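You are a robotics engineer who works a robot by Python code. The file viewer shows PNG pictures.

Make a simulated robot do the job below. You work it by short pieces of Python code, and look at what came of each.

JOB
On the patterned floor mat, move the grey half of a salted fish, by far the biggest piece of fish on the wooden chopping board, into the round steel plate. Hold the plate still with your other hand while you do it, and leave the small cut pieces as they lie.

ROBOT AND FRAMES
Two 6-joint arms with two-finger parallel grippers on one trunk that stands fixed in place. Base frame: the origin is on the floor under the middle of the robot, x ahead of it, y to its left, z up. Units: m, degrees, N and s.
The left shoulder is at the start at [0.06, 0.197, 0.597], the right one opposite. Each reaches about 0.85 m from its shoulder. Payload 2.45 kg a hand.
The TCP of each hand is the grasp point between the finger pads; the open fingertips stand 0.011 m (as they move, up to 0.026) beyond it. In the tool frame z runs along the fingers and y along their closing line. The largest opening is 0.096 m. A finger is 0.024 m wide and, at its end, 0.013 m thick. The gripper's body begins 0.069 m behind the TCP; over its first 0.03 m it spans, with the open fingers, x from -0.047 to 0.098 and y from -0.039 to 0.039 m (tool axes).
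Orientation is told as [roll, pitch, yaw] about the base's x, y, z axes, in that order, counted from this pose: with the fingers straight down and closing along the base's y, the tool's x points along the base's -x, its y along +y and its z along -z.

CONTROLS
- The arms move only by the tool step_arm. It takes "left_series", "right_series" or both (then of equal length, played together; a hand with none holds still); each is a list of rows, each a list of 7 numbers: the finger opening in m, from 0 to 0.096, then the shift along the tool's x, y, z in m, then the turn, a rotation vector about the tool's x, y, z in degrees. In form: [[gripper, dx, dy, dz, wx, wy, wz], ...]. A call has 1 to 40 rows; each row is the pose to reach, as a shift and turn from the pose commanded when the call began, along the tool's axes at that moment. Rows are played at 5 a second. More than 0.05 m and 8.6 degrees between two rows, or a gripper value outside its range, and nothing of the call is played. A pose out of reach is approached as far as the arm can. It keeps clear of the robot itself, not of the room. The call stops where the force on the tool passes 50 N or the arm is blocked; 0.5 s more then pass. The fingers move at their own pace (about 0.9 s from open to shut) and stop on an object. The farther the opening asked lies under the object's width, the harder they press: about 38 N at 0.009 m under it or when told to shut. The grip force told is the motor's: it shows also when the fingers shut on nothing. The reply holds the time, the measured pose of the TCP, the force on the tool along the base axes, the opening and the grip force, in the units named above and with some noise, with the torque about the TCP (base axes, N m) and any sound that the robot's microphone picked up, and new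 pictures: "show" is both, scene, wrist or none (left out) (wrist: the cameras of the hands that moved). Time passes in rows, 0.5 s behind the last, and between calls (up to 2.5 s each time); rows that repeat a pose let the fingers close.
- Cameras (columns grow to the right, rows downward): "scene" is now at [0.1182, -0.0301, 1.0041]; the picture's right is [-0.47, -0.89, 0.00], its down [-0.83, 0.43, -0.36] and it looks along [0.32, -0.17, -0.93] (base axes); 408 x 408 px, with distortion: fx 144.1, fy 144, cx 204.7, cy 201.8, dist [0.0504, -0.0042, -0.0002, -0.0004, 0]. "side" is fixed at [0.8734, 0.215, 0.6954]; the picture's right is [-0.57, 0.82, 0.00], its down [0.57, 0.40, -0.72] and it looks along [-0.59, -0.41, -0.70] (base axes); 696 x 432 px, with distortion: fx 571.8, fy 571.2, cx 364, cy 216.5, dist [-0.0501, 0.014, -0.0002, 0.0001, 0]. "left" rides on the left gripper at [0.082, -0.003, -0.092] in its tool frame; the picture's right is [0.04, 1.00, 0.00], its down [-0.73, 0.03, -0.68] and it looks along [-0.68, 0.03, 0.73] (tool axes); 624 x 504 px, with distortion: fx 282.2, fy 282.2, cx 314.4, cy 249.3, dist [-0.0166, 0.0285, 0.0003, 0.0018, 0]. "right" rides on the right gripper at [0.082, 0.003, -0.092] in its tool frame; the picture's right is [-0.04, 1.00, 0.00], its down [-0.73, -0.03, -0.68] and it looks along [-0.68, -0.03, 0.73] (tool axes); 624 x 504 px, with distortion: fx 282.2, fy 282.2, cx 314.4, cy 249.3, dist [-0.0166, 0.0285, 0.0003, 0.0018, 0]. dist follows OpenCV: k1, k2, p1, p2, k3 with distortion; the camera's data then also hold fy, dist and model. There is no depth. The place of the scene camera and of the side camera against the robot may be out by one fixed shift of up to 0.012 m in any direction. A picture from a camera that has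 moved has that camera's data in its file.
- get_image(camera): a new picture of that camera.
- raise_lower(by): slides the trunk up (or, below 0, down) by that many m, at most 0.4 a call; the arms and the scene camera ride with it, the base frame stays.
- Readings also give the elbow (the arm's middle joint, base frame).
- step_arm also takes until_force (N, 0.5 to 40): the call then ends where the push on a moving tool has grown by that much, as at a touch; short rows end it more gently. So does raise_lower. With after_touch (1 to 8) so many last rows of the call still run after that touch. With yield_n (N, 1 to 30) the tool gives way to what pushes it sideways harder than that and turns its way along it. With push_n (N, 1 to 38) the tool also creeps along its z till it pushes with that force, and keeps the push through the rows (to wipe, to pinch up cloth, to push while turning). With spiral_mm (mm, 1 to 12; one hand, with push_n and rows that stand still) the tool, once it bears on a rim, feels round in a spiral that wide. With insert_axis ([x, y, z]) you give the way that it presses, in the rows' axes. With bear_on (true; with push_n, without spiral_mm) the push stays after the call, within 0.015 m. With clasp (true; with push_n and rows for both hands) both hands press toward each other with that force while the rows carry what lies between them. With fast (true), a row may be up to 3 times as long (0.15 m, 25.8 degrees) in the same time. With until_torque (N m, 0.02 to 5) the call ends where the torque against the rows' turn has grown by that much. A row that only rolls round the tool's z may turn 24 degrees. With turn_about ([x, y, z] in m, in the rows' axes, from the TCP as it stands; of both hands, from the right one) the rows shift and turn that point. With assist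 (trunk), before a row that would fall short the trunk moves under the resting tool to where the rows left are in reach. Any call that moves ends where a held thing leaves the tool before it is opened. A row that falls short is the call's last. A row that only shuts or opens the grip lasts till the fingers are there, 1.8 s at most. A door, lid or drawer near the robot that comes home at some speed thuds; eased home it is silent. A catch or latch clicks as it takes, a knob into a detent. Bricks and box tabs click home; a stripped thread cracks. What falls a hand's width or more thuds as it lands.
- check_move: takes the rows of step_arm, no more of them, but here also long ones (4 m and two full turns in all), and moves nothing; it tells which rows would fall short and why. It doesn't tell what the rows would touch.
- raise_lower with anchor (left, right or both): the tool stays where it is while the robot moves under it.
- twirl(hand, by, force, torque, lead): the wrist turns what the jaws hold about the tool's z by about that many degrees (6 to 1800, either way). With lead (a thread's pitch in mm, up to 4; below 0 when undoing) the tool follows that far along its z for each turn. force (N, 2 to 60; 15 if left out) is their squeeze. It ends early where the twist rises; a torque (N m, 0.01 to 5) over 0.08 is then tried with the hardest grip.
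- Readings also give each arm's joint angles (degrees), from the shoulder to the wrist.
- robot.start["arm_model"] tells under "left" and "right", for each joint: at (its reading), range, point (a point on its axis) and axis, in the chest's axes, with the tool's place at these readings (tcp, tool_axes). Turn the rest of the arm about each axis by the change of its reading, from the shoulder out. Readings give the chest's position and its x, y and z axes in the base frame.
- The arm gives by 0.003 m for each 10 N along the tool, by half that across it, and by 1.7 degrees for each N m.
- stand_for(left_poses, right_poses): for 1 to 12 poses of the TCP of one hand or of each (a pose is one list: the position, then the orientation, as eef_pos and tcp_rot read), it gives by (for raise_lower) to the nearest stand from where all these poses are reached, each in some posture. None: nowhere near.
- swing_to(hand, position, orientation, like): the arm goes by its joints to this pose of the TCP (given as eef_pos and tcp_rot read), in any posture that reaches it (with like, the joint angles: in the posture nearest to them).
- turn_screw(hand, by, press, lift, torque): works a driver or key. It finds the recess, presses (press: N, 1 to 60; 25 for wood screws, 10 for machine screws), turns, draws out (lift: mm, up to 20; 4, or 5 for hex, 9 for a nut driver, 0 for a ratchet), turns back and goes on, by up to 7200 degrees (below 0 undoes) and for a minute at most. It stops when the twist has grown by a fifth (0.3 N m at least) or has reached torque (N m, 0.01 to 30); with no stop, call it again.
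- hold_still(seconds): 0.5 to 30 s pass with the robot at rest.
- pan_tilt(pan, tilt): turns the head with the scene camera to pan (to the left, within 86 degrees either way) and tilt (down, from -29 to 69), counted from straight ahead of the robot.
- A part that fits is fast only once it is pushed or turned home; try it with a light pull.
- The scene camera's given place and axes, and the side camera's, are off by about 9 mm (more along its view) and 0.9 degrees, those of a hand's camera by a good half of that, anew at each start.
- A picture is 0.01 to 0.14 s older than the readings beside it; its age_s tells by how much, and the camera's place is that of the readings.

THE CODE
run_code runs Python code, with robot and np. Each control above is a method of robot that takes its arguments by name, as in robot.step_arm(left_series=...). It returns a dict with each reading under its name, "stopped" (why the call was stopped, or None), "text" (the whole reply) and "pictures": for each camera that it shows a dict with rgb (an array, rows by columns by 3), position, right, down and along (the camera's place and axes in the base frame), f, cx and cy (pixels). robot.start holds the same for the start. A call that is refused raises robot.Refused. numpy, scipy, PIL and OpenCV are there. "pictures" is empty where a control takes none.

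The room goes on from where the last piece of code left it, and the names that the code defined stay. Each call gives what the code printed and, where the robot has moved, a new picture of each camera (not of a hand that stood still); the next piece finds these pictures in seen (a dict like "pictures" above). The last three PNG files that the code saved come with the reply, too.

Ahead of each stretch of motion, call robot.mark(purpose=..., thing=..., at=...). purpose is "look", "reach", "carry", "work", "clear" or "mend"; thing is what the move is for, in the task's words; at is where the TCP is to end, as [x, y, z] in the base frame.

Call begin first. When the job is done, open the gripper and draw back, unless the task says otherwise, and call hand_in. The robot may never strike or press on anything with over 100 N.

Request:
begin()

```text
The code runs in /workdir/runs/start0.
clock: 0.0
left_eef_pos: [0.432, 0.0709, 0.2139]
left_tcp_rot: [-0.1, 0.1, 0.1]
left_contact_force: [-0.3, 0.0, 0.2]
left_torque: [0.04, -0.02, -0.05]
left_grip_width: 0.0963
left_gripper_force: 0.0
left_joint angles: [-9.7, 68.5, 0.0, 107.9, -70.9, 20.9, 79.9]
left_elbow: [0.38, 0.1748, 0.7004]
right_eef_pos: [0.3753, -0.2844, 0.2027]
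right_tcp_rot: [0.0, -0.1, 0.0]
right_contact_force: [-0.8, 0.3, 0.9]
right_torque: [-0.02, 0.0, -0.03]
right_grip_width: 0.096
right_gripper_force: 0.1
right_joint angles: [23.8, 56.9, 0.0, 121.1, 71.5, -19.3, -95.7]
right_elbow: [0.3345, -0.3643, 0.6979]
trunk travel left (down, up): [-0.072, 0.518]
chest position: [0.0007, -0.0005, 0.5957]
chest axes: [[1.0, -0.0002, -0.0007], [0.0002, 1.0, 0.0], [0.0007, 0.0, 1.0]]
head pan, tilt: [-27.7, 68.8]
at 0 s; pictures: scene, right, left, side
```

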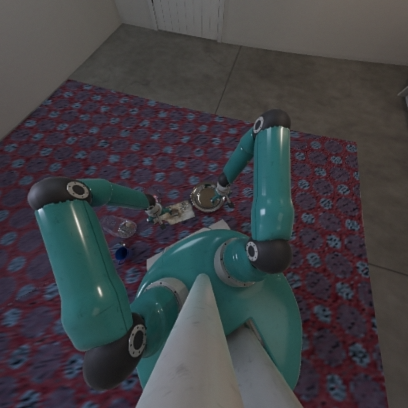

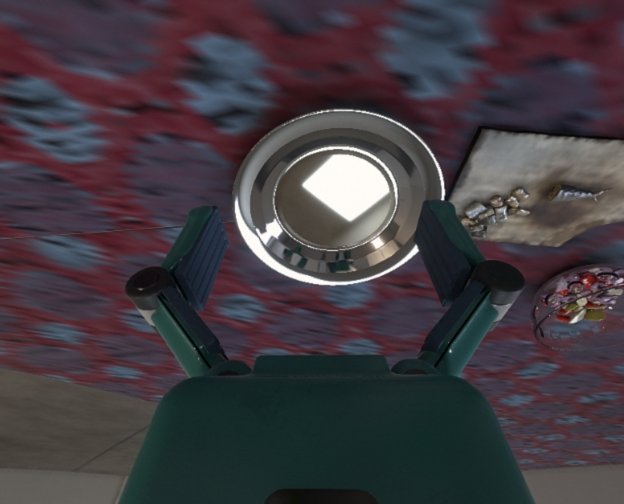

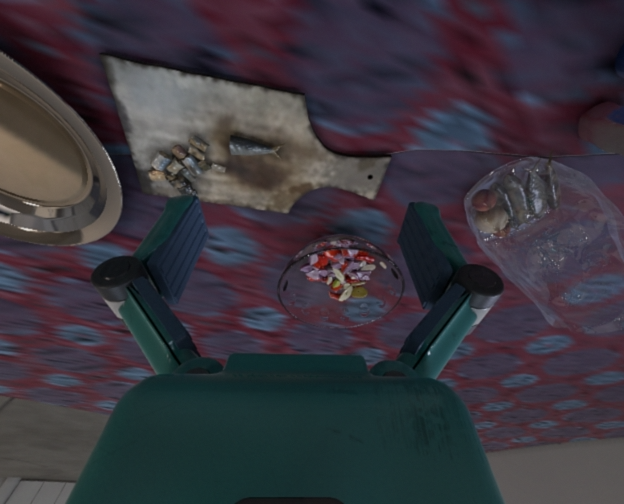

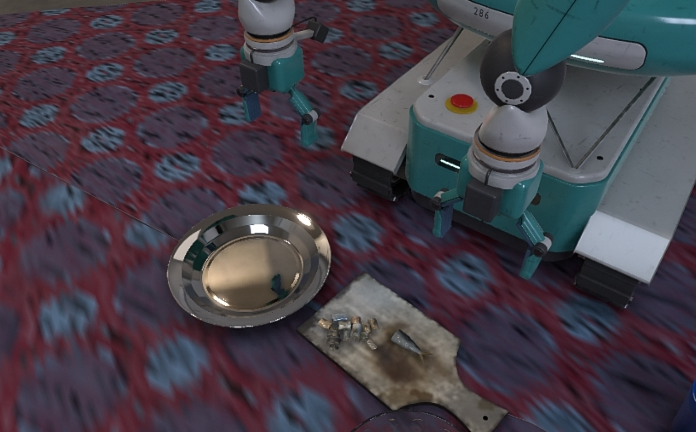

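```python
import cv2
from PIL import Image
P=robot.start['pictures']
for k,v in P.items():
    print(k,{a:(b if a!='rgb' else b.shape) for a,b in v.items()})
print({k:v for k,v in robot.start.items() if k not in('pictures','text')})
def crop(p,box,s,name):
    im=Image.fromarray(p['rgb']).crop(box); im=im.resize((im.width*s,im.height*s),Image.BICUBIC); im.save(name)
crop(P['side'],(280,260,520,432),5,'a.png')
crop(P['left'],(90,40,400,230),4,'b.png')
crop(P['right'],(220,90,624,310),3,'c.png')
```

```text
scene {'position': array([ 0.1182, -0.0301,  1.0041]), 'right': array([-4.650e-01, -8.853e-01,  3.000e-04]), 'down': array([-0.8254,  0.4334, -0.3618]), 'along': array([ 0.3201, -0.1685, -0.9323]), 'f': 144.1, 'cx': 204.7, 'cy': 201.8, 'fy': 144.0, 'dist': array([ 0.0504, -0.0042, -0.0002, -0.0004,  0.    ]), 'model': 'radial', 'age_s': 0.031, 'rgb': (408, 408, 3)}
right {'position': array([ 0.2935, -0.281 ,  0.2961]), 'right': array([ 3.980e-02,  9.992e-01, -5.000e-04]), 'down': array([ 0.7346, -0.0288,  0.678 ]), 'along': array([ 0.6774, -0.0274, -0.7351]), 'f': 282.2, 'cx': 314.4, 'cy': 249.3, 'fy': 282.2, 'dist': array([-0.0166,  0.0285,  0.0003,  0.0018,  0.    ]), 'model': 'radial', 'age_s': 0.033, 'rgb': (504, 624, 3)}
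left {'position': array([0.3494, 0.0679, 0.3064]), 'right': array([-0.0383,  0.9992, -0.0012]), 'down': array([0.7345, 0.0289, 0.678 ]), 'along': array([ 0.6775,  0.0251, -0.735 ]), 'f': 282.2, 'cx': 314.4, 'cy': 249.3, 'fy': 282.2, 'dist': array([-0.0166,  0.0285,  0.0003,  0.0018,  0.    ]), 'model': 'radial', 'age_s': 0.033, 'rgb': (504, 624, 3)}
side {'position': array([0.8734, 0.215 , 0.6954]), 'right': array([-0.5682,  0.8229,  0.    ]), 'down': array([ 0.5729,  0.3956, -0.7178]), 'along': array([-0.5907, -0.4079, -0.6962]), 'f': 571.8, 'cx': 364.0, 'cy': 216.5, 'fy': 571.2, 'dist': array([-0.0501,  0.014 , -0.0002,  0.0001,  0.    ]), 'model': 'radial', 'age_s': 0.047, 'rgb': (432, 696, 3)}
{'stopped': None, 'clock': 0.0, 'left_eef_pos': [0.432, 0.0709, 0.2139], 'left_tcp_rot': [-0.1, 0.1, 0.1], 'left_contact_force': [-0.3, 0.0, 0.2], 'left_torque': [0.04, -0.02, -0.05], 'left_grip_width': 0.0963, 'left_gripper_force': 0.0, 'left_joint angles': [-9.7, 68.5, 0.0, 107.9, -70.9, 20.9, 79.9], 'left_elbow': [0.38, 0.1748, 0.7004], 'right_eef_pos': [0.3753, -0.2844, 0.2027], 'right_tcp_rot': [0.0, -0.1, 0.0], 'right_contact_force': [-0.8, 0.3, 0.9], 'right_torque': [-0.02, 0.0, -0.03], 'right_grip_width': 0.096, 'right_gripper_force': 0.1, 'right_joint angles': [23.8, 56.9, 0.0, 121.1, 71.5, -19.3, -95.7], 'right_elbow': [0.3345, -0.3643, 0.6979], 'trunk travel left (down, up)': [-0.072, 0.518], 'chest position': [0.0007, -0.0005, 0.5957], 'chest axes': [[1.0, -0.0002, -0.0007], [0.0002, 1.0, 0.0], [0.0007, 0.0, 1.0]], 'head pan, tilt': [-27.7, 68.8], 'arm_model': {'left': {'at': [-9.7, 68.53, 0.0, 107.88, -70.89, 20.87, 79.95], 'range': [[-129.0, 129.0], [-84.0, 118.0], [0.0, 0.0], [2.0, 147.0], [-164.0, 164.0], [-115.0, 115.0], [-172.0, 172.0]], 'point': [[0.0597, 0.143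, -0.147], [0.0596, 0.1972, 0.0015], [0.1517, 0.195, 0.0415], [0.3794, 0.1766, 0.1046], [0.42, 0.1396, 0.0235], [0.4321, 0.0713, -0.1576], [0.4322, 0.0712, -0.2276]], 'axis': [[-0.0007, 0.3429, 0.9394], [0.1687, 0.9259, -0.3379], [0.0, 0.0, 0.0], [0.1687, 0.9259, -0.3379], [-0.0624, 0.3522, 0.9339], [0.9847, 0.1743, 0.0001], [-0.0003, 0.0014, 1.0]], 'slides': [False, False, False, False, False, False, False], 'tcp': [0.4322, 0.071, -0.3792], 'tool_axes': [[-1.0, 0.0003, -0.0003], [0.0003, 1.0, -0.0014], [0.0003, -0.0014, -1.0]]}, 'right': {'at': [23.82, 56.88, 0.0, 121.07, 71.51, -19.31, -95.66], 'range': [[-129.0, 129.0], [-84.0, 118.0], [0.0, 0.0], [2.0, 147.0], [-164.0, 164.0], [-115.0, 115.0], [-172.0, 172.0]], 'point': [[0.0597, -0.143, -0.147], [0.0596, -0.1972, 0.0015], [0.1365, -0.2479, 0.0415], [0.3338, -0.3635, 0.1041], [0.3693, -0.3473, 0.0143], [0.3757, -0.2835, -0.1687], [0.3758, -0.2835, -0.2387]], 'axis': [[0.0007, 0.3429, -0.9394], [0.4037, 0.8593, 0.3139], [0.0, 0.0, 0.0], [0.4037, 0.8593, 0.3139], [0.0335, 0.3291, -0.9437], [0.9951, -0.0988, 0.0008], [0.0008, 0.0, -1.0]], 'slides': [False, False, False, False, False, False, False], 'tcp': [0.3759, -0.2835, -0.3903], 'tool_axes': [[-1.0, 0.0002, -0.0008], [0.0002, 1.0, 0.0], [0.0008, 0.0, -1.0]]}}}
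at 0 s; pictures: a.png, b.png, c.png
```

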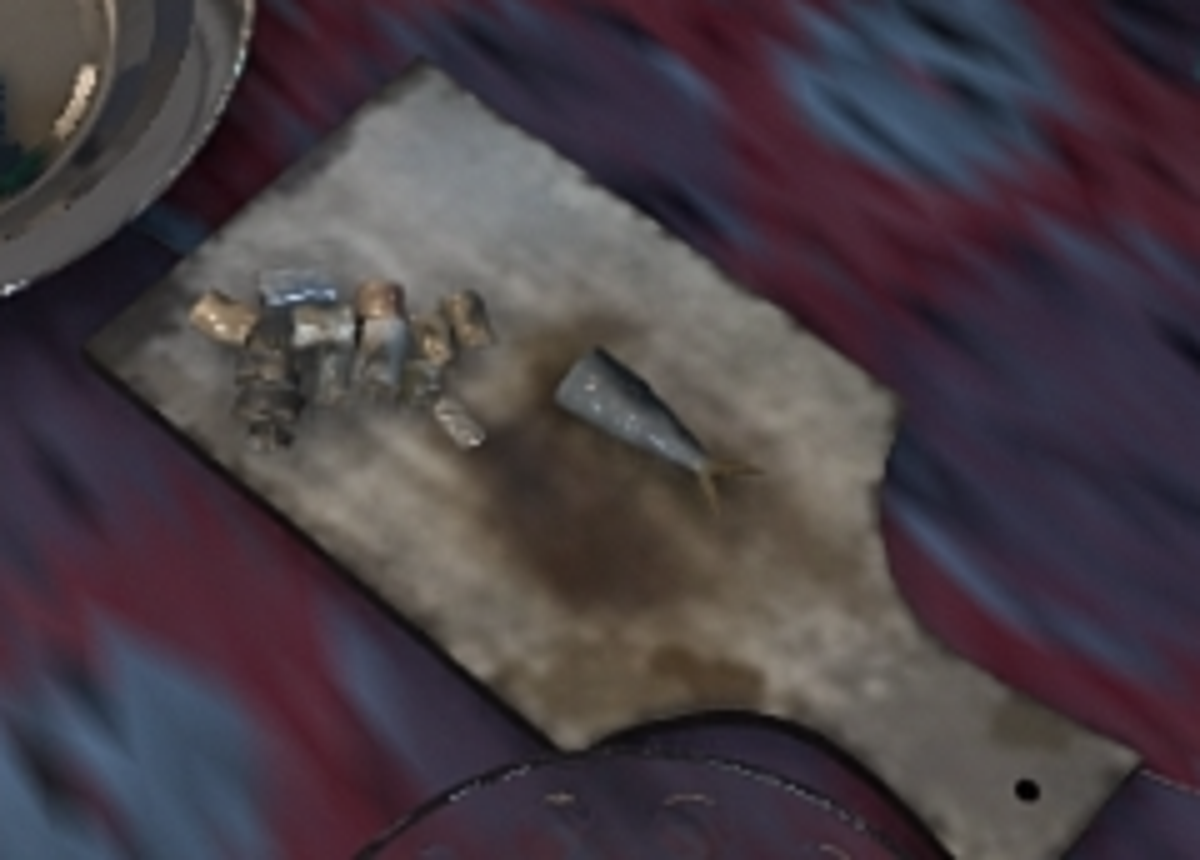

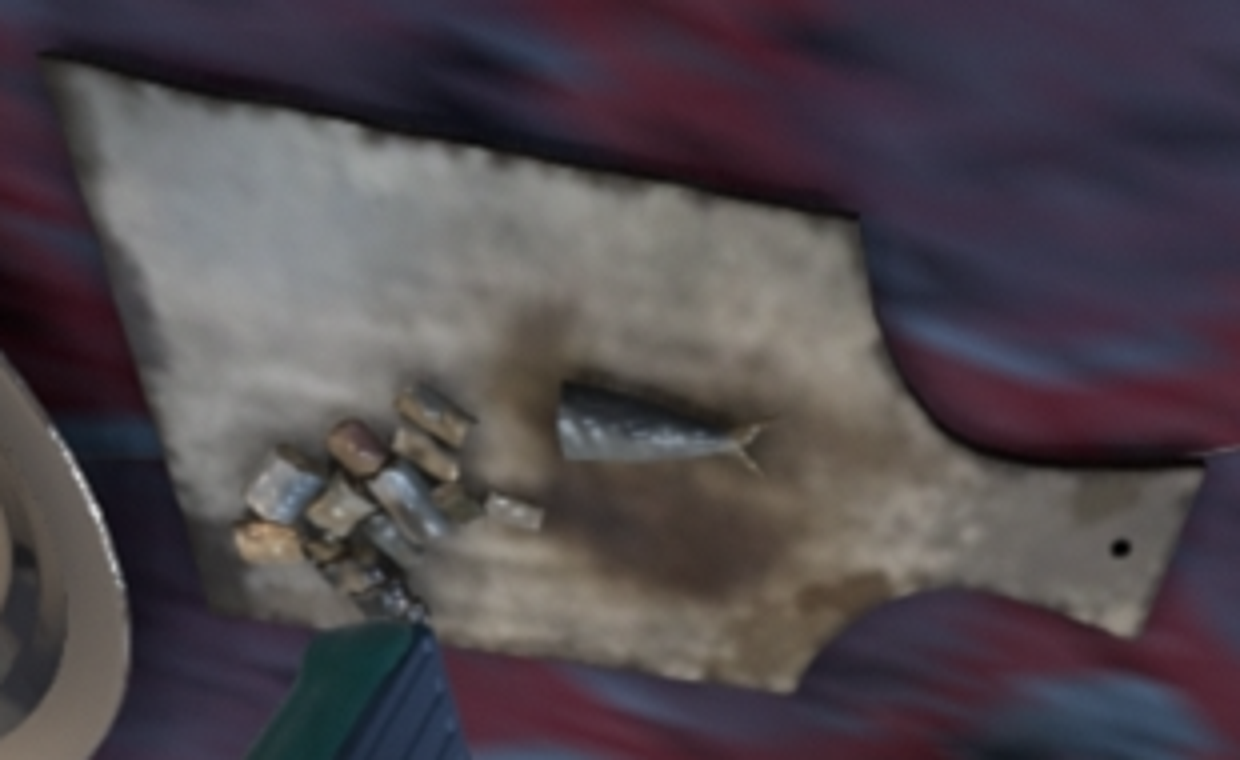

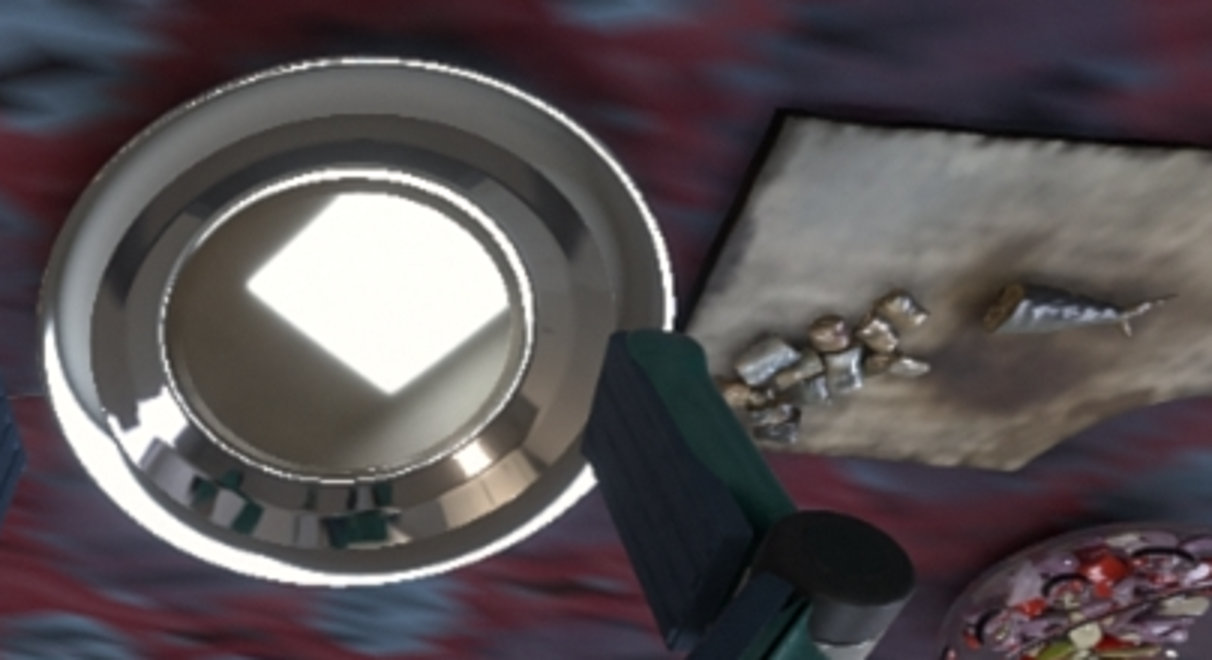

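```python
from scipy.spatial.transform import Rotation as Rot
from scipy.optimize import least_squares
def ray(p,u,v):
    K=np.array([[p['f'],0,p['cx']],[0,p.get('fy',p['f']),p['cy']],[0,0,1]])
    x,y=cv2.undistortPoints(np.array([[[u,v]]],float),K,np.array(p['dist'],float))[0,0]
    d=x*p['right']+y*p['down']+p['along']
    return np.array(p['position']),d/np.linalg.norm(d)
def proj(p,X):
    X=np.atleast_2d(X)-p['position']
    c=np.stack([X@p['right'],X@p['down'],X@p['along']],1)
    K=np.array([[p['f'],0,p['cx']],[0,p.get('fy',p['f']),p['cy']],[0,0,1]])
    return cv2.projectPoints(c,np.zeros(3),np.zeros(3),K,np.array(p['dist'],float))[0][:,0]
def onz(p,u,v,z):
    o,d=ray(p,u,v); return o+d*(z-o[2])/d[2]
def tri(obs):
    A=np.zeros((3,3));b=np.zeros(3);R=[ray(*o) for o in obs]
    for o,d in R:
        M=np.eye(3)-np.outer(d,d);A+=M;b+=M@o
    X=np.linalg.solve(A,b)
    return X.round(4),[round(float(np.linalg.norm(np.cross(X-o,d))),4) for o,d in R]
S=lambda u,v:(P['side'],280+(u+.5)/5-.5,260+(v+.5)/5-.5)
L=lambda u,v:(P['left'],90+(u+.5)/4-.5,40+(v+.5)/4-.5)
R=lambda u,v:(P['right'],220+(u+.5)/3-.5,90+(v+.5)/3-.5)
pts={'corner1':[S(425,60),L(42,55),R(785,115)],
'corner2':[S(900,400),L(858,217)],
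'hole':[S(1027,790),L(1120,548)],
'corner3':[S(572,750),L(795,692),R(1018,470)],
'corner4':[S(85,348),L(212,610)],
'tailfork':[S(705,468),L(735,442),R(1122,316)],
'tail1':[S(765,470),L(773,420),R(1175,296)],
'tail2':[S(717,515),L(762,473),R(1130,336)],
'cut a':[S(597,347),L(563,382),R(1015,285)],
'cut b':[S(556,400),L(563,458),R(990,333)]}
for k,o in pts.items():
    print(k,tri(o), tri(o[1:]) if len(o)==3 else '', onz(*o[1],0.015).round(4))
crop(P['side'],(150,190,350,340),6,'a.png')
crop(P['scene'],(100,160,260,280),7,'b.png')
crop(P['right'],(220,95,460,300),5,'c.png')
```

```text
corner1 (array([ 0.3983, -0.1172,  0.0105]), [0.0047, 0.0011, 0.0045]) (array([ 0.4009, -0.1191,  0.0068]), [0.0012, 0.0012]) [ 0.3983 -0.1136  0.015 ]
corner2 (array([0.4216, 0.0636, 0.0102]), [0.0032, 0.0032])  [0.4211 0.0606 0.015 ]
hole (array([0.5066, 0.1434, 0.0061]), [0.0053, 0.0053])  [0.5033 0.1362 0.015 ]
corner3 (array([0.5636, 0.0435, 0.0074]), [0.0037, 0.0019, 0.0034]) (array([0.5646, 0.0417, 0.0072]), [0.002, 0.002]) [0.5567 0.0428 0.015 ]
corner4 (array([ 0.5375, -0.1344,  0.0089]), [0.0002, 0.0002])  [ 0.5336 -0.13    0.015 ]
tailfork (array([0.4773, 0.0303, 0.0155]), [0.0046, 0.0019, 0.0043]) (array([0.4789, 0.0282, 0.0145]), [0.0021, 0.0021]) [0.4764 0.0287 0.015 ]
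tail1 (array([0.4696, 0.0425, 0.0164]), [0.0065, 0.0034, 0.0041]) (array([0.4708, 0.0389, 0.0165]), [0.0013, 0.0013]) [0.47  0.039 0.015]
tail2 (array([0.4868, 0.0388, 0.0144]), [0.0056, 0.0037, 0.0041]) (array([0.487 , 0.0351, 0.0158]), [0.0024, 0.0024]) [0.4848 0.0355 0.015 ]
cut a (array([ 0.4619, -0.0144,  0.016 ]), [0.0048, 0.0002, 0.0049]) (array([ 0.4649, -0.0157,  0.0126]), [0.0018, 0.0018]) [ 0.4621 -0.0145  0.015 ]
cut b (array([ 0.4821, -0.0152,  0.0171]), [0.0046, 0.0021, 0.0035]) (array([ 0.4832, -0.0177,  0.0169]), [0.0015, 0.0015]) [ 0.4825 -0.0178  0.015 ]
at 0 s; pictures: a.png, b.png, c.png
```

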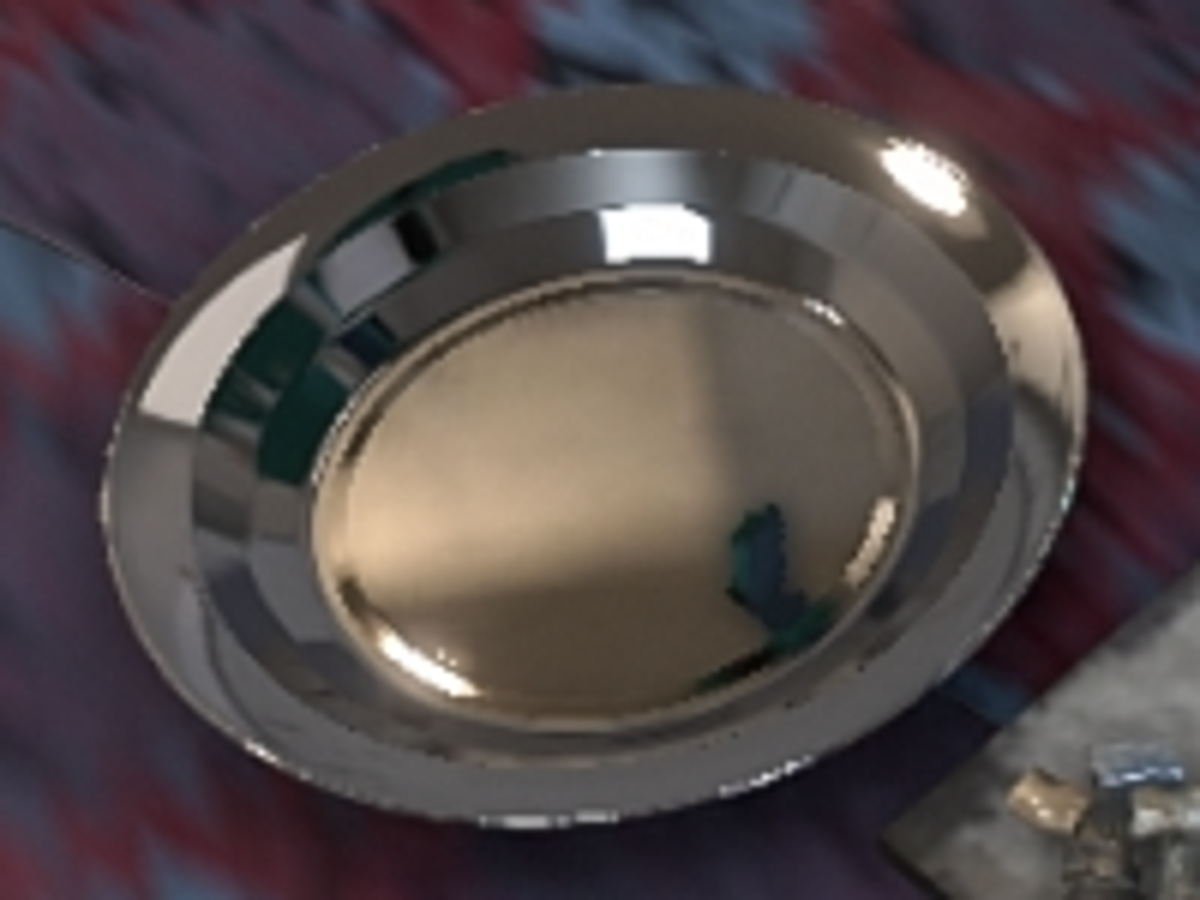

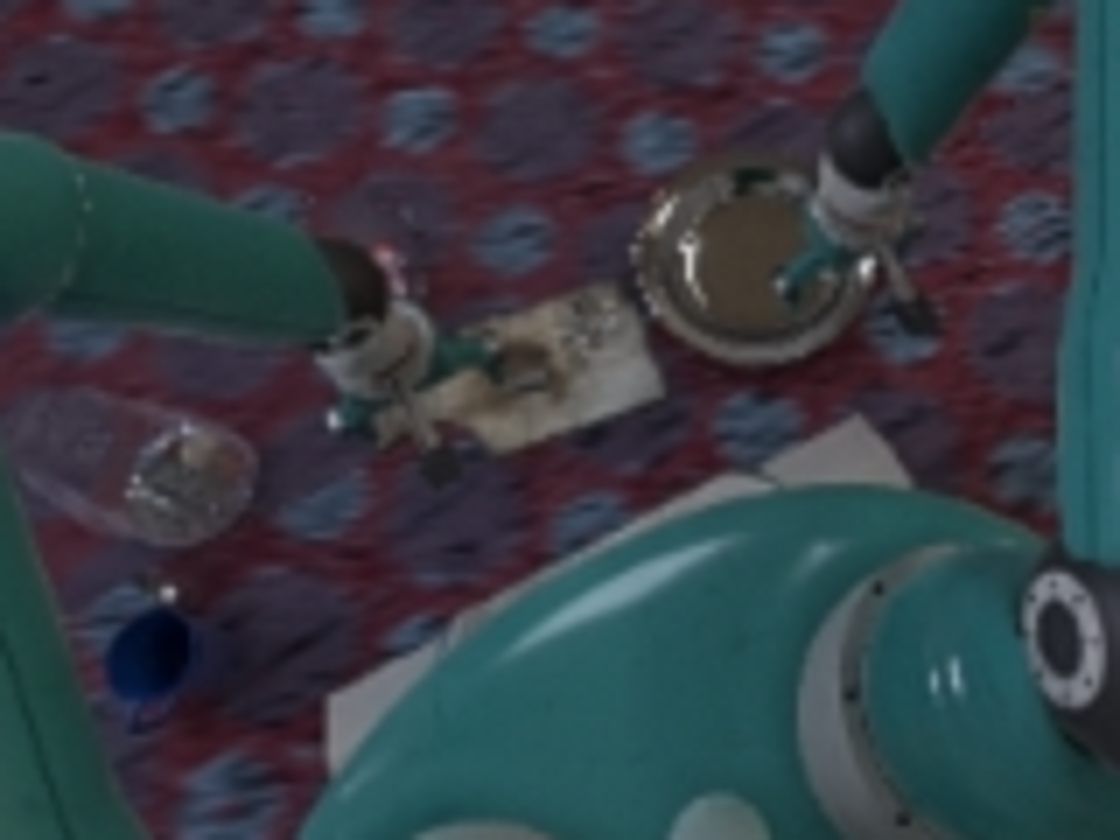

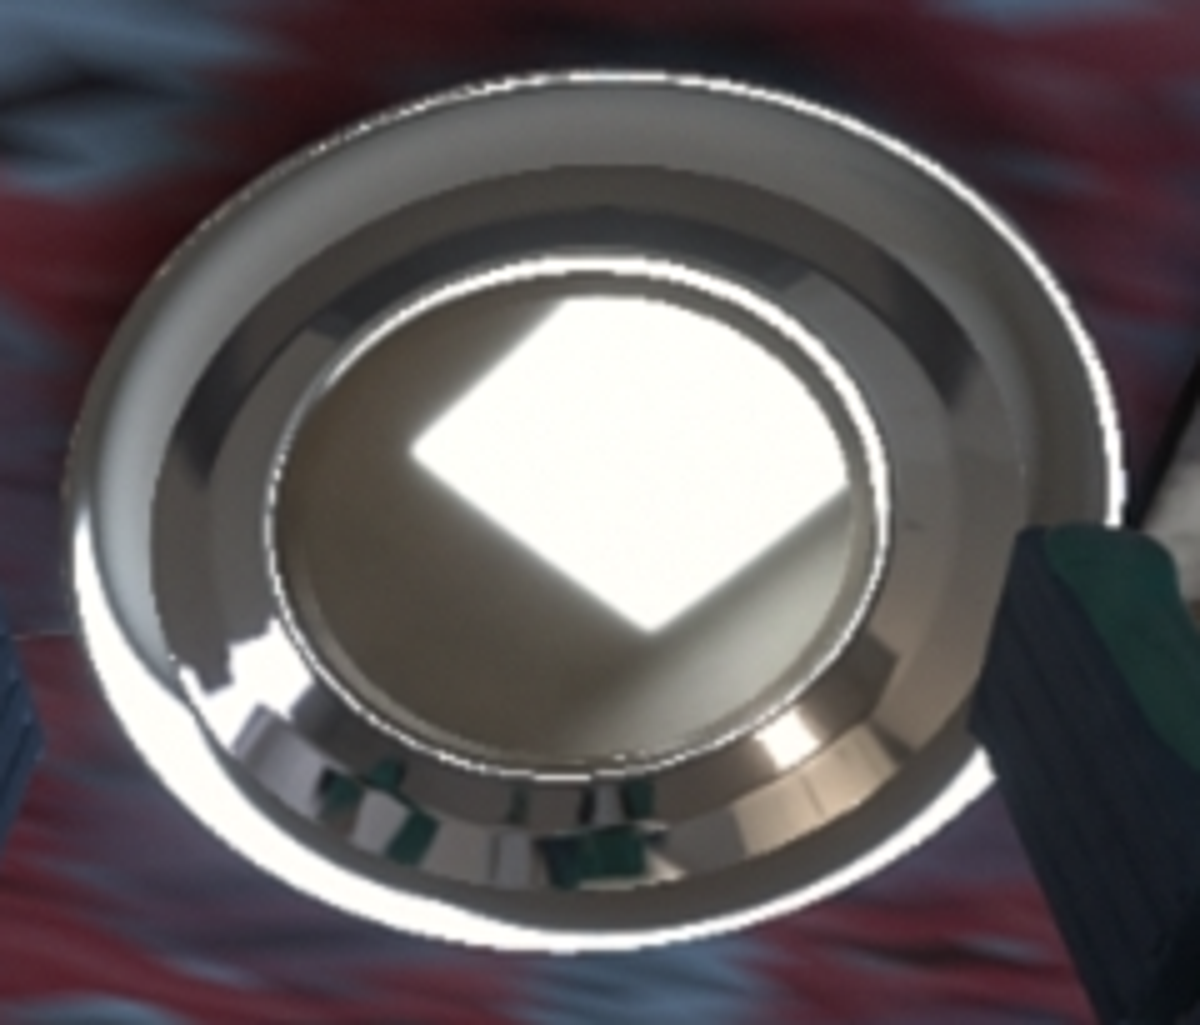

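```python
S2=lambda u,v:(P['side'],150+(u+.5)/6-.5,190+(v+.5)/6-.5)
R2=lambda u,v:(P['right'],220+(u+.5)/5-.5,95+(v+.5)/5-.5)
crop(P['left'],(0,40,140,260),5,'a.png')
outer=[S2(*a) for a in [(100,510),(140,370),(250,228),(380,145),(520,97),(660,84),(820,105),(960,165),(1050,260),(1088,400),(1050,545),(940,685),(800,773),(560,828),(400,812),(250,752),(140,630)]]
outerR=[R2(*a) for a in [(63,500),(90,380),(160,268),(320,145),(450,90),(610,68),(800,97),(960,185),(1070,310),(1126,480),(990,785),(800,905),(570,953),(380,925),(220,840),(110,700)]]
inn=[S2(*a) for a in [(192,490),(215,385),(305,265),(430,185),(600,150),(780,163),(920,230),(1000,340),(1012,440),(960,580),(820,705),(580,768),(400,745),(260,660)]]
innR=[R2(*a) for a in [(150,540),(190,390),(300,265),(450,190),(610,165),(800,200),(940,305),(1015,440),(900,775),(740,865),(570,892),(400,865),(240,765),(170,660)]]
flo=[S2(*a) for a in [(310,520),(350,405),(470,310),(640,266),(810,298),(900,385),(918,460),(870,590),(740,695),(570,730),(430,700),(340,620)]]
floR=[R2(*a) for a in [(265,530),(300,410),(420,295),(600,255),(760,300),(860,400),(890,510),(850,640),(730,740),(560,780),(400,745),(300,650)]]
def fit(obs):
    def f(x):
        return [np.linalg.norm(onz(*o,x[2])[:2]-x[:2])-x[3] for o in obs]
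    r=least_squares(f,[.5,-.25,.02,.1]);return r.x.round(4),np.abs(r.fun).max().round(4)
for a,b in((outer,outerR),(inn,innR),(flo,floR)): print(fit(a+b))
```

```text
(array([ 0.4899, -0.2642,  0.032 ,  0.1228]), np.float64(0.007))
(array([ 0.4893, -0.2643,  0.0266,  0.1035]), np.float64(0.0076))
(array([ 0.4896, -0.2648,  0.0061,  0.0777]), np.float64(0.0034))
at 0 s; pictures: a.png
```

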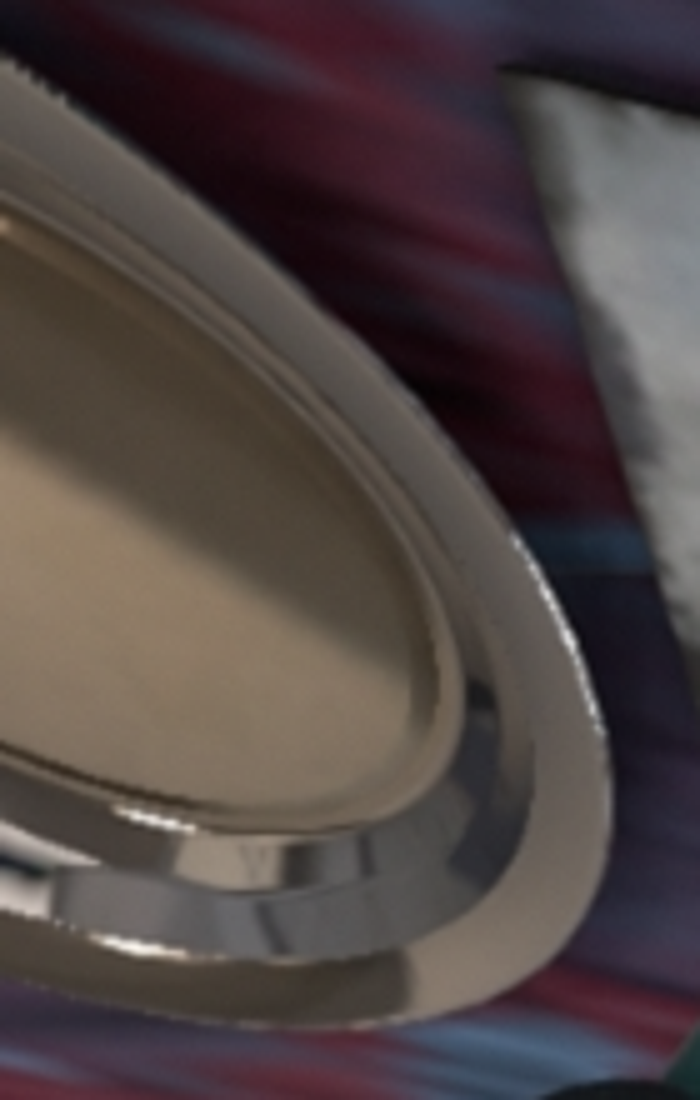

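```python
L2=lambda u,v:(P['left'],0+(u+.5)/5-.5,40+(v+.5)/5-.5)
outerL=[L2(*a) for a in [(5,55),(190,190),(350,340),(510,525),(585,660),(612,790),(590,900),(520,985),(350,1028),(170,1012),(20,980)]]
innL=[L2(*a) for a in [(535,760),(510,865),(420,945),(270,960),(100,935)]]
floL=[L2(*a) for a in [(465,700),(435,785),(300,832),(150,815),(10,760)]]
def name(p): return [k for k in P if P[k] is p][0]
def adj(p,x):
    q=dict(p);Rm=Rot.from_rotvec(x[3:]).as_matrix()
    q['position']=p['position']+x[:3]
    for k in('right','down','along'):q[k]=Rm@p[k]
    return q
keys=list(pts)
circ=[outer+outerR+outerL,inn+innR+innL,flo+floR+floL]
def res(x):
    C={n:adj(P[n],x[6*i:6*i+6]) for i,n in enumerate(['side','left','right'])}
    r=list(x[:3]/.008)+list(x[3:6]/np.radians(.6))+list(x[6:9]/.003)+list(x[9:12]/np.radians(.35))+list(x[12:15]/.003)+list(x[15:18]/np.radians(.35))
    c=x[18:20]
    for j,ob in enumerate(circ):
        z,rad=x[20+2*j:22+2*j]
        r+=[(np.linalg.norm(onz(C[name(o[0])],o[1],o[2],z)[:2]-c)-rad)/.001 for o in ob]
    for j,k in enumerate(keys):
        X=x[26+3*j:29+3*j]
        for o in pts[k]: r+=list((proj(C[name(o[0])],X)[0]-o[1:])/(1 if 'cut' not in k else 2))
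    return np.array(r)
x0=np.r_[np.zeros(18),.49,-.264,.03,.123,.026,.103,.006,.077,np.concatenate([tri(pts[k])[0] for k in keys])]
s=least_squares(res,x0,loss='soft_l1',x_scale=.001,diff_step=None)
x=s.x;print(x[:18].reshape(3,6).round(4),x[18:26].round(4),np.abs(s.fun).max())
for j,k in enumerate(keys):print(k,x[26+3*j:29+3*j].round(4))
CL=adj(P['left'],x[6:12])
for n,a in {'p1':(543,515),'p1b':(538,530),'p2':(478,420)}.items(): print(n,onz(CL,*L(*a)[1:],.014).round(4))
R0=np.diag([-1.,1,-1])
def toolR(rpy): return Rot.from_euler('xyz',rpy,degrees=True).as_matrix()@R0
def rpy(Rm): return Rot.from_matrix(Rm@R0.T).as_euler('xyz',degrees=True)
for t in (10,14,18,22):
    o=[0,-t,-50]
    print(t,toolR(o)[:,2].round(2),robot.stand_for(left_poses=[[.468,-.24,.028]+o,[.468,-.24,.08]+o,[.474,0,.03,0,-t,-96]],right_poses=[[.49,-.364,.025,0,0,0]])['text'])
```

```text
[[-0.0032 -0.0167 -0.0108  0.0151 -0.0056  0.0039]
 [ 0.0013  0.0025 -0.0003 -0.001  -0.0032 -0.0012]
 [-0.0008 -0.0009  0.0013 -0.0097 -0.0001  0.0031]] [ 0.4969 -0.2665  0.0216  0.1238  0.016   0.1045 -0.0049  0.0785] 2.7061191225703634
corner1 [ 0.4026 -0.1197  0.0017]
corner2 [0.4266 0.0616 0.0022]
hole [0.5118 0.1412 0.0035]
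corner3 [0.5678 0.0425 0.003 ]
corner4 [ 0.5444 -0.1373  0.0016]
tailfork [0.4815 0.0292 0.0094]
tail1 [0.4736 0.0412 0.0105]
tail2 [0.4907 0.0376 0.0089]
cut a [ 0.4668 -0.0155  0.0087]
cut b [ 0.4865 -0.0164  0.0111]
p1 [ 0.5021 -0.0245  0.014 ]
p1b [ 0.5067 -0.0267  0.014 ]
p2 [ 0.4755 -0.0369  0.014 ]
10 [ 0.11 -0.13 -0.98] by: None
14 [ 0.16 -0.19 -0.97] by: None
18 [ 0.2  -0.24 -0.95] by: None
22 [ 0.24 -0.29 -0.93] by: None
at 0 s; pictures: scene, side
```

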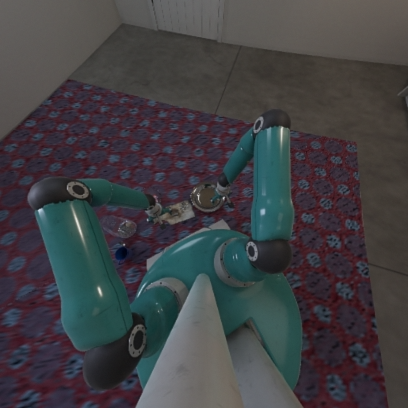

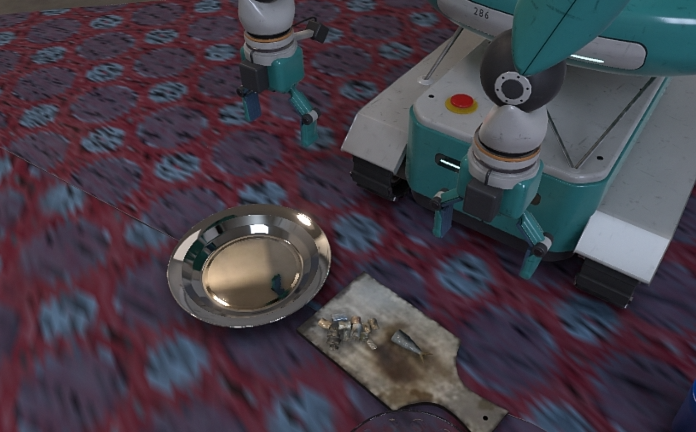

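```python
def sf(l=None,r=None):
    kw={}
    if l:kw['left_poses']=l
    if r:kw['right_poses']=r
    return robot.stand_for(**kw)['text']
print('right',sf(r=[[.49,-.364,.025,0,0,0]]))
for t in (0,10,20,30): print('fish',t,sf(l=[[.474,0,.03,0,-t,-96]]))
for t in (10,20,25,30,35,40,45):
    print(t,[sf(l=[[x_,y_,z_,0,-t,-48]]) for x_,y_,z_ in[(.468,-.24,.028),(.468,-.24,.08),(.46,-.225,.028),(.49,-.264,.028)]])
```

```text
right by: 0.0
fish 0 by: 0.0
fish 10 by: 0.0
fish 20 by: 0.0
fish 30 by: 0.0
10 ['by: None', 'by: None', 'by: None', 'by: None']
20 ['by: None', 'by: None', 'by: None', 'by: None']
25 ['by: None', 'by: None', 'by: None', 'by: None']
30 ['by: None', 'by: None', 'by: None', 'by: None']
35 ['by: None', 'by: None', 'by: None', 'by: None']
40 ['by: None', 'by: None', 'by: None', 'by: None']
45 ['by: None', 'by: None', 'by: None', 'by: None']
at 0 s; pictures: scene, side
```

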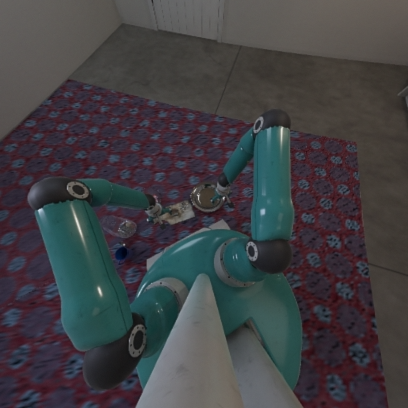

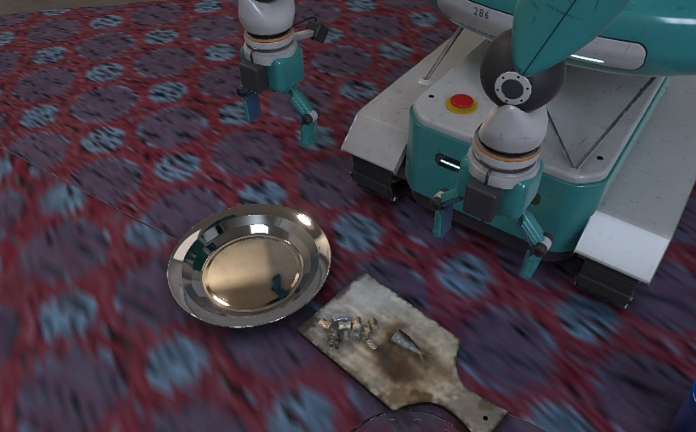

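```python
st=robot.start
cur={'left':(np.array(st['left_eef_pos']),toolR(st['left_tcp_rot'])),'right':(np.array(st['right_eef_pos']),toolR(st['right_tcp_rot']))}
def row(h,g,p,Rm):
    p0,Rc=cur[h]
    return [float(g)]+list(map(float,Rc.T@(np.array(p)-p0)))+list(map(float,Rot.from_matrix(Rc.T@Rm).as_rotvec(degrees=True)))
AM=st['arm_model']
def fk(h,q,chest=np.array(st['chest position'])):
    m=AM[h];Rm=np.eye(3);t=np.zeros(3);ps=[]
    for i in range(7):
        a=np.array(m['axis'][i]);p=np.array(m['point'][i]);ps.append(Rm@p+t+chest)
        Ri=Rot.from_rotvec(a*np.radians(q[i]-m['at'][i])).as_matrix()
        t=Rm@(p-Ri@p)+t;Rm=Rm@Ri
    return Rm@np.array(m['tcp'])+t+chest,Rm@np.array(m['tool_axes']).T,np.array(ps)
def ik(h,p,o,dz=0,q0=None):
    ch=np.array(st['chest position'])+[0,0,dz]
    def f(q):
        a,b,_=fk(h,q,ch);return np.r_[(a-p)*1000,Rot.from_matrix(b@toolR(o).T).as_rotvec(degrees=True)*3,q[2]]
    s=least_squares(f,q0 if q0 is not None else AM[h]['at']);return s.x.round(1),np.abs(s.fun).max().round(1),fk(h,s.x,ch)[2][[3,5]].round(3).tolist()
for dz in(0,-.07):
  for t in(15,20,30,40):print(dz,t,ik('left',np.array([.468,-.24,.028]),[0,-t,-48],dz))
rows=[row('left',.04,[.47,y,.08],toolR([0,-25,-50])) for y in (0,-.05,-.1,-.13,-.16,-.18,-.2,-.22,-.24)]
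print(robot.check_move(left_series=rows)['text'])
```

```text
0 15 (array([-33.5, 131.4,   0. ,  13.1, -23.7,  30.6,   3.3]), np.float64(8.2), [[0.25, -0.006, 0.408], [0.413, -0.18, 0.246]])
0 20 (array([-33. , 132.2,   0. ,  13.1, -24.5,  26.7,   3.7]), np.float64(4.1), [[0.249, -0.004, 0.403], [0.409, -0.175, 0.238]])
0 30 (array([ -31.4,  126. ,   -0. ,   31.8, -243. ,   -8.4,  221.4]), np.float64(0.0), [[0.274, -0.003, 0.43], [0.394, -0.158, 0.22]])
0 40 (array([ -29.1,  124.9,    0. ,   41.3, -169.1,   14.2,  145.1]), np.float64(0.0), [[0.283, 0.005, 0.433], [0.373, -0.134, 0.198]])
-0.07 15 (array([-36.4, 114.3,   0. ,  36.9, -27.8,  28.7,  11.1]), np.float64(0.0), [[0.294, -0.024, 0.427], [0.43, -0.197, 0.242]])
-0.07 20 (array([-35.8, 111. ,   0. ,  46.9, -40.2,  18.2,  23.4]), np.float64(0.0), [[0.303, -0.021, 0.444], [0.417, -0.184, 0.236]])
-0.07 30 (array([ -34.3,  108.5,    0. ,   58.7, -301.8,   -9.9,  283.7]), np.float64(0.0), [[0.313, -0.013, 0.455], [0.394, -0.158, 0.22]])
-0.07 40 (array([ -32.3,  109.1,    0. ,   64.9, -168.8,   22.1,  148.3]), np.float64(0.0), [[0.318, -0.005, 0.449], [0.373, -0.134, 0.198]])
left hand would fall short: row 1, 5, 6, 7, 8, 9 (row 1: joint 4 at its end (1 is at the shoulder); short by 0.02 m and 8.0 degrees; no clear posture reaches the last pose from here; with assist the robot looks for a place from which the rows are in reach)
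at 0 s; pictures: scene, side
```

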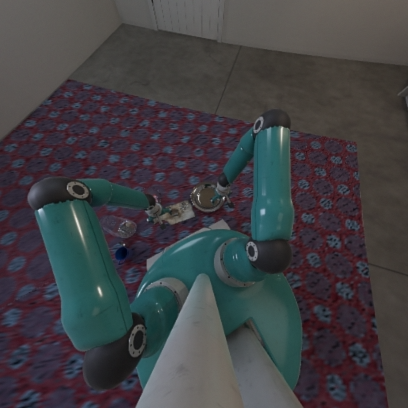

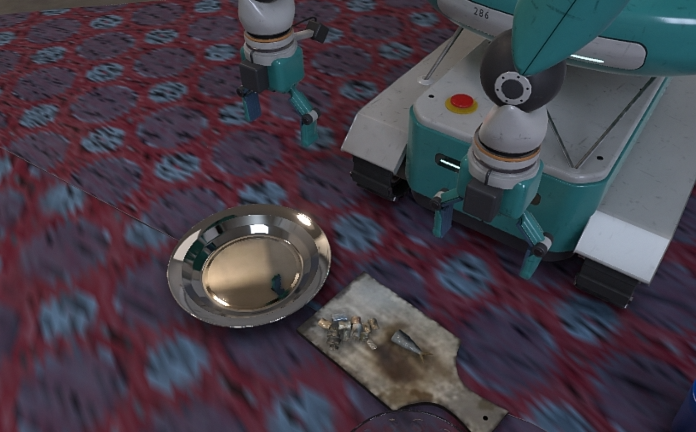

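```python
for x_ in (.44,.47,.50):
  for y_ in (-.12,-.16,-.18,-.20,-.22,-.24):
    print(x_,y_,[sf(l=[[x_,y_,.03,0,-t,-48]])[4:] for t in (0,10,15,20,30)], ik('left',np.array([x_,y_,.03]),[0,-15,-48],-.07)[0])
rows=[row('left',.04,[.47,y,.1],toolR([0,-15,-50])) for y in (-.1,-.13,-.16,-.18,-.2,-.22,-.24)]
rr=[row('right',.06,[.49,-.364,.1],toolR([0,0,0]))]*len(rows)
print(robot.check_move(left_series=rows,right_series=rr)['text'])
print(robot.check_move(left_series=rows)['text'])
```

```text
0.44 -0.12 ['None', 'None', 'None', 'None', '0.0'] [ -25.2   97.2   -0.    80.1 -102.2   12.4   77.3]
0.44 -0.16 ['None', 'None', 'None', 'None', 'None'] [-30.1 100.4  -0.   72.2 -76.8  12.9  56.4]
0.44 -0.18 ['None', 'None', 'None', 'None', 'None'] [-32.4 102.3  -0.   67.6 -64.3  14.1  45.9]
0.44 -0.2 ['None', 'None', 'None', 'None', 'None'] [-34.6 104.5  -0.   62.5 -53.3  16.1  36.7]
0.44 -0.22 ['None', 'None', 'None', 'None', 'None'] [-36.7 106.9   0.   56.5 -44.   18.8  29.1]
0.44 -0.24 ['None', 'None', 'None', 'None', 'None'] [-38.7 109.9   0.   49.4 -36.3  22.4  22.9]
0.47 -0.12 ['None', 'None', 'None', 'None', '0.0'] [-23.4  98.3   0.   73.  -76.6  12.3  49.3]
0.47 -0.16 ['None', 'None', 'None', 'None', 'None'] [-28.1 102.1   0.   64.5 -55.7  15.   32.5]
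0.47 -0.18 ['None', 'None', 'None', 'None', 'None'] [-30.3 104.3   0.   59.4 -46.9  17.3  25.7]
0.47 -0.2 ['None', 'None', 'None', 'None', 'None'] [-32.4 106.9  -0.   53.5 -39.5  20.2  20. ]
0.47 -0.22 ['None', 'None', 'None', 'None', 'None'] [-34.4 110.    0.   46.3 -33.2  23.9  15.1]
0.47 -0.24 ['None', 'None', 'None', 'None', 'None'] [-36.4 114.2  -0.   36.7 -27.4  29.   10.7]
0.5 -0.12 ['None', 'None', 'None', 'None', '0.0'] [-21.8 100.2  -0.   64.7 -53.   14.8  23.5]
0.5 -0.16 ['None', 'None', 'None', 'None', 'None'] [-26.3 104.6   0.   55.1 -39.7  19.3  14. ]
0.5 -0.18 ['None', 'None', 'None', 'None', 'None'] [-28.4 107.4   0.   49.  -34.1  22.5  10.1]
0.5 -0.2 ['None', 'None', 'None', 'None', 'None'] [-30.4 110.8  -0.   41.3 -29.   26.6   6.6]
0.5 -0.22 ['None', 'None', 'None', 'None', 'None'] [-32.4 115.9   0.   29.9 -24.1  32.6   2.8]
0.5 -0.24 ['None', 'None', 'None', 'None', 'None'] [-34.2 123.8  -0.   13.1 -19.7  40.4  -0.9]
left hand would fall short: row 2, 3, 4, 5, 6, 7 (row 2: the arm would meet the robot's body; short by 0.022 m and 0.0 degrees; no clear posture reaches the last pose from here; with assist the robot looks for a place from which the rows are in reach)
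left hand would fall short: row 2, 3, 4, 5, 6, 7 (row 2: the arm would meet the robot's body; short by 0.022 m and 0.0 degrees; no clear posture reaches the last pose from here; with assist the robot looks for a place from which the rows are in reach)
at 0 s; pictures: scene, side
```

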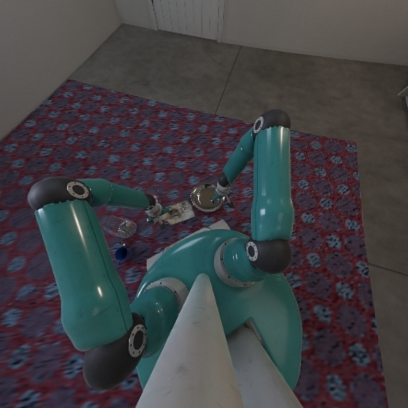

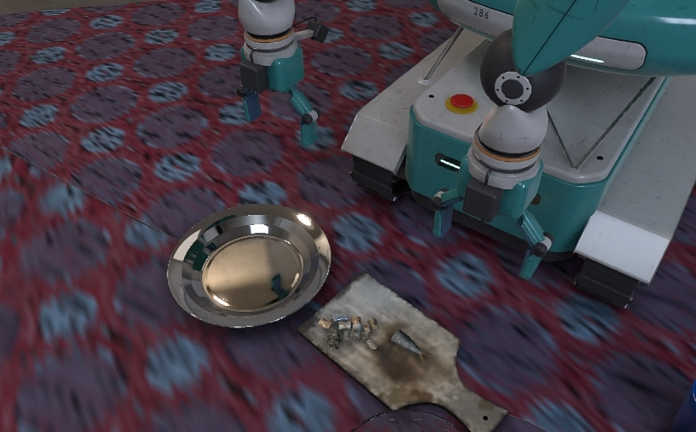

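```python
import time
t0=time.time()
def test_q(h,q):
    p,Rm,_=fk(h,q)
    r=robot.check_move(**{h+'_series':[row(h,.04,p,Rm)]})
    return r
r=test_q('left',[-10,80,0,90,-70,25,80]);print({k:v for k,v in r.items() if k!='pictures'})
for q2 in (70,80,90,100,110,116):
    out=[]
    for q1 in (-5,-10,-15,-20,-25,-30,-35):
        tx=test_q('left',[q1,q2,0,50,-70,30,60])['text']
        out.append((q1,'body' if 'body' in tx else ('ok' if 'short' not in tx else tx[30:80])))
    print(q2,out)
print(time.time()-t0)
```

```text
{'stopped': None, 'text': 'every row is in reach', 'every row is in reach': ''}
70 [(-5, 'ok'), (-10, 'ok'), (-15, 'ok'), (-20, 'ok'), (-25, 'ok'), (-30, 'ok'), (-35, 'body')]
80 [(-5, 'ok'), (-10, 'ok'), (-15, 'ok'), (-20, 'ok'), (-25, 'ok'), (-30, 'body'), (-35, 'body')]
90 [(-5, 'ok'), (-10, 'ok'), (-15, 'ok'), (-20, 'ok'), (-25, 'body'), (-30, 'body'), (-35, 'body')]
100 [(-5, 'ok'), (-10, 'ok'), (-15, 'ok'), (-20, 'ok'), (-25, 'body'), (-30, 'body'), (-35, 'body')]
110 [(-5, 'ok'), (-10, 'ok'), (-15, 'ok'), (-20, 'body'), (-25, 'body'), (-30, 'body'), (-35, 'body')]
116 [(-5, 'ok'), (-10, 'ok'), (-15, 'ok'), (-20, 'body'), (-25, 'body'), (-30, 'body'), (-35, 'body')]
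9.764122486114502
at 0 s; pictures: scene, side
```

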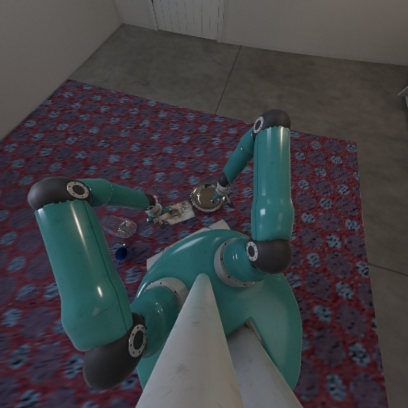

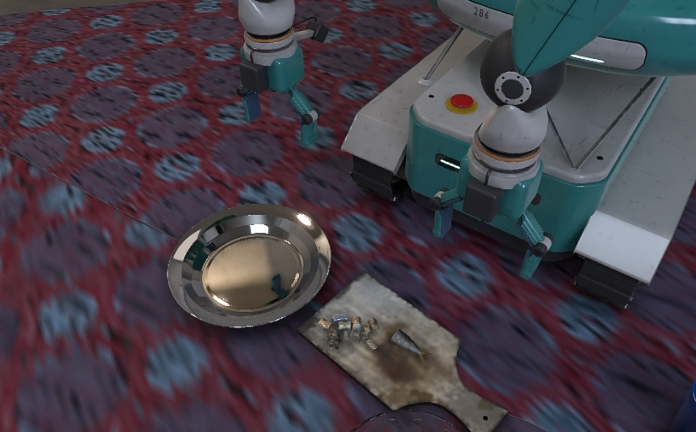

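```python
bd={}
for q2 in (75,85,90,95,100,105,110,116):
    lo,hi=-35,-14
    for _ in range(6):
        m=(lo+hi)/2
        if 'body' in test_q('left',[m,q2,0,50,-70,30,60])['text']: lo=m
        else: hi=m
    bd[q2]=hi
print(bd)
lim=lambda q2:np.interp(q2,list(bd),list(bd.values()))
# wrist cloud on the limit
def cloud(dz,mar=1.0):
    W=[];Q=[]
    for q2 in np.arange(60,117,1.):
        for q4 in np.arange(25,125,1.5):
            q=[lim(q2)+mar,q2,0,q4,0,0,0]
            W.append(fk('left',q,np.array(st['chest position'])+[0,0,dz])[2][5]);Q.append(q)
    return np.array(W),np.array(Q)
W,Q=cloud(-.068)
for tip in [(.495,-.145,.028),(.495,-.19,.006),(.495,-.21,.006),(.495,-.23,.006),(.495,-.25,.006),(.46,-.21,.006),(.53,-.21,.006),(.43,-.165,.028),(.56,-.165,.028),(.39,-.21,.028)]:
    d=np.array(tip)-W;n=np.linalg.norm(d,axis=1);ok=np.abs(n-.246)<.003
    if not ok.any(): print(tip,None);continue
    tl=np.degrees(np.arccos(-d[:,2]/n));i=np.where(ok)[0][tl[ok].argmin()]
    print(tip,tl[i].round(1),'az',np.degrees(np.arctan2(d[i,1],d[i,0])).round(0),W[i].round(3),Q[i][:4].round(1))
for t in (0,10,20,30): print(t,[sf(r=[[.474,-.005,.03,0,-t,yw]]) for yw in(84,)],[sf(r=[[.474,-.005,.03,0,t,-96]])], ik('right',np.array([.474,-.005,.03]),[0,-t,84],-.068))
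```

```text
{75: -29.75, 85: -26.46875, 90: -24.5, 95: -22.203125, 100: -20.5625, 105: -18.921875, 110: -17.28125, 116: -14.984375}
(0.495, -0.145, 0.028) 18.1 az -90.0 [ 0.496 -0.068  0.264] [-19.9  99.    0.   59.5]
(0.495, -0.19, 0.006) 31.6 az -86.0 [ 0.485 -0.06   0.218] [-17.6 106.    0.   53.5]
(0.495, -0.21, 0.006) 38.4 az -82.0 [ 0.473 -0.057  0.2  ] [-16.9 108.    0.   53.5]
(0.495, -0.23, 0.006) 46.3 az -82.0 [ 0.469 -0.052  0.177] [-15.5 112.    0.   49. ]
(0.495, -0.25, 0.006) None
(0.46, -0.21, 0.006) 38.0 az -92.0 [ 0.466 -0.057  0.202] [-17.3 107.    0.   56.5]
(0.53, -0.21, 0.006) 39.6 az -79.0 [ 0.5   -0.054  0.198] [-15.5 112.    0.   41.5]
(0.43, -0.165, 0.028) 25.4 az -103.0 [ 0.453 -0.061  0.253] [-20.5  97.    0.   71.5]
(0.56, -0.165, 0.028) 25.7 az -79.0 [ 0.539 -0.06   0.25 ] [-16.9 108.    0.   37. ]
(0.39, -0.21, 0.028) 40.4 az -103.0 [ 0.426 -0.053  0.218] [-19.2 101.    0.   73. ]
0 ['by: None'] ['by: None'] (array([ -11.7,   93.2,   -0. ,   75.6,  126.8,  -24.8, -201. ]), np.float64(0.0), [[0.386, -0.116, 0.502], [0.474, -0.005, 0.252]])
10 ['by: 0.0'] ['by: 0.0'] (array([  -6.8,   90.9,    0. ,   80.4,  130.8,  -13.5, -209. ]), np.float64(0.0), [[0.392, -0.147, 0.505], [0.47, -0.043, 0.248]])
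20 ['by: 0.0'] ['by: 0.0'] (array([ -1.5,  90. ,  -0. ,  82.8,  -2.3,   5.2, -80.6]), np.float64(0.0), [[0.395, -0.178, 0.499], [0.466, -0.08, 0.238]])
30 ['by: 0.0'] ['by: 0.0'] (array([   4. ,   90.4,    0. ,   82.9,   66.6,   10.9, -154.6]), np.float64(0.0), [[0.394, -0.206, 0.486], [0.462, -0.115, 0.222]])
at 0 s; pictures: scene, side
```

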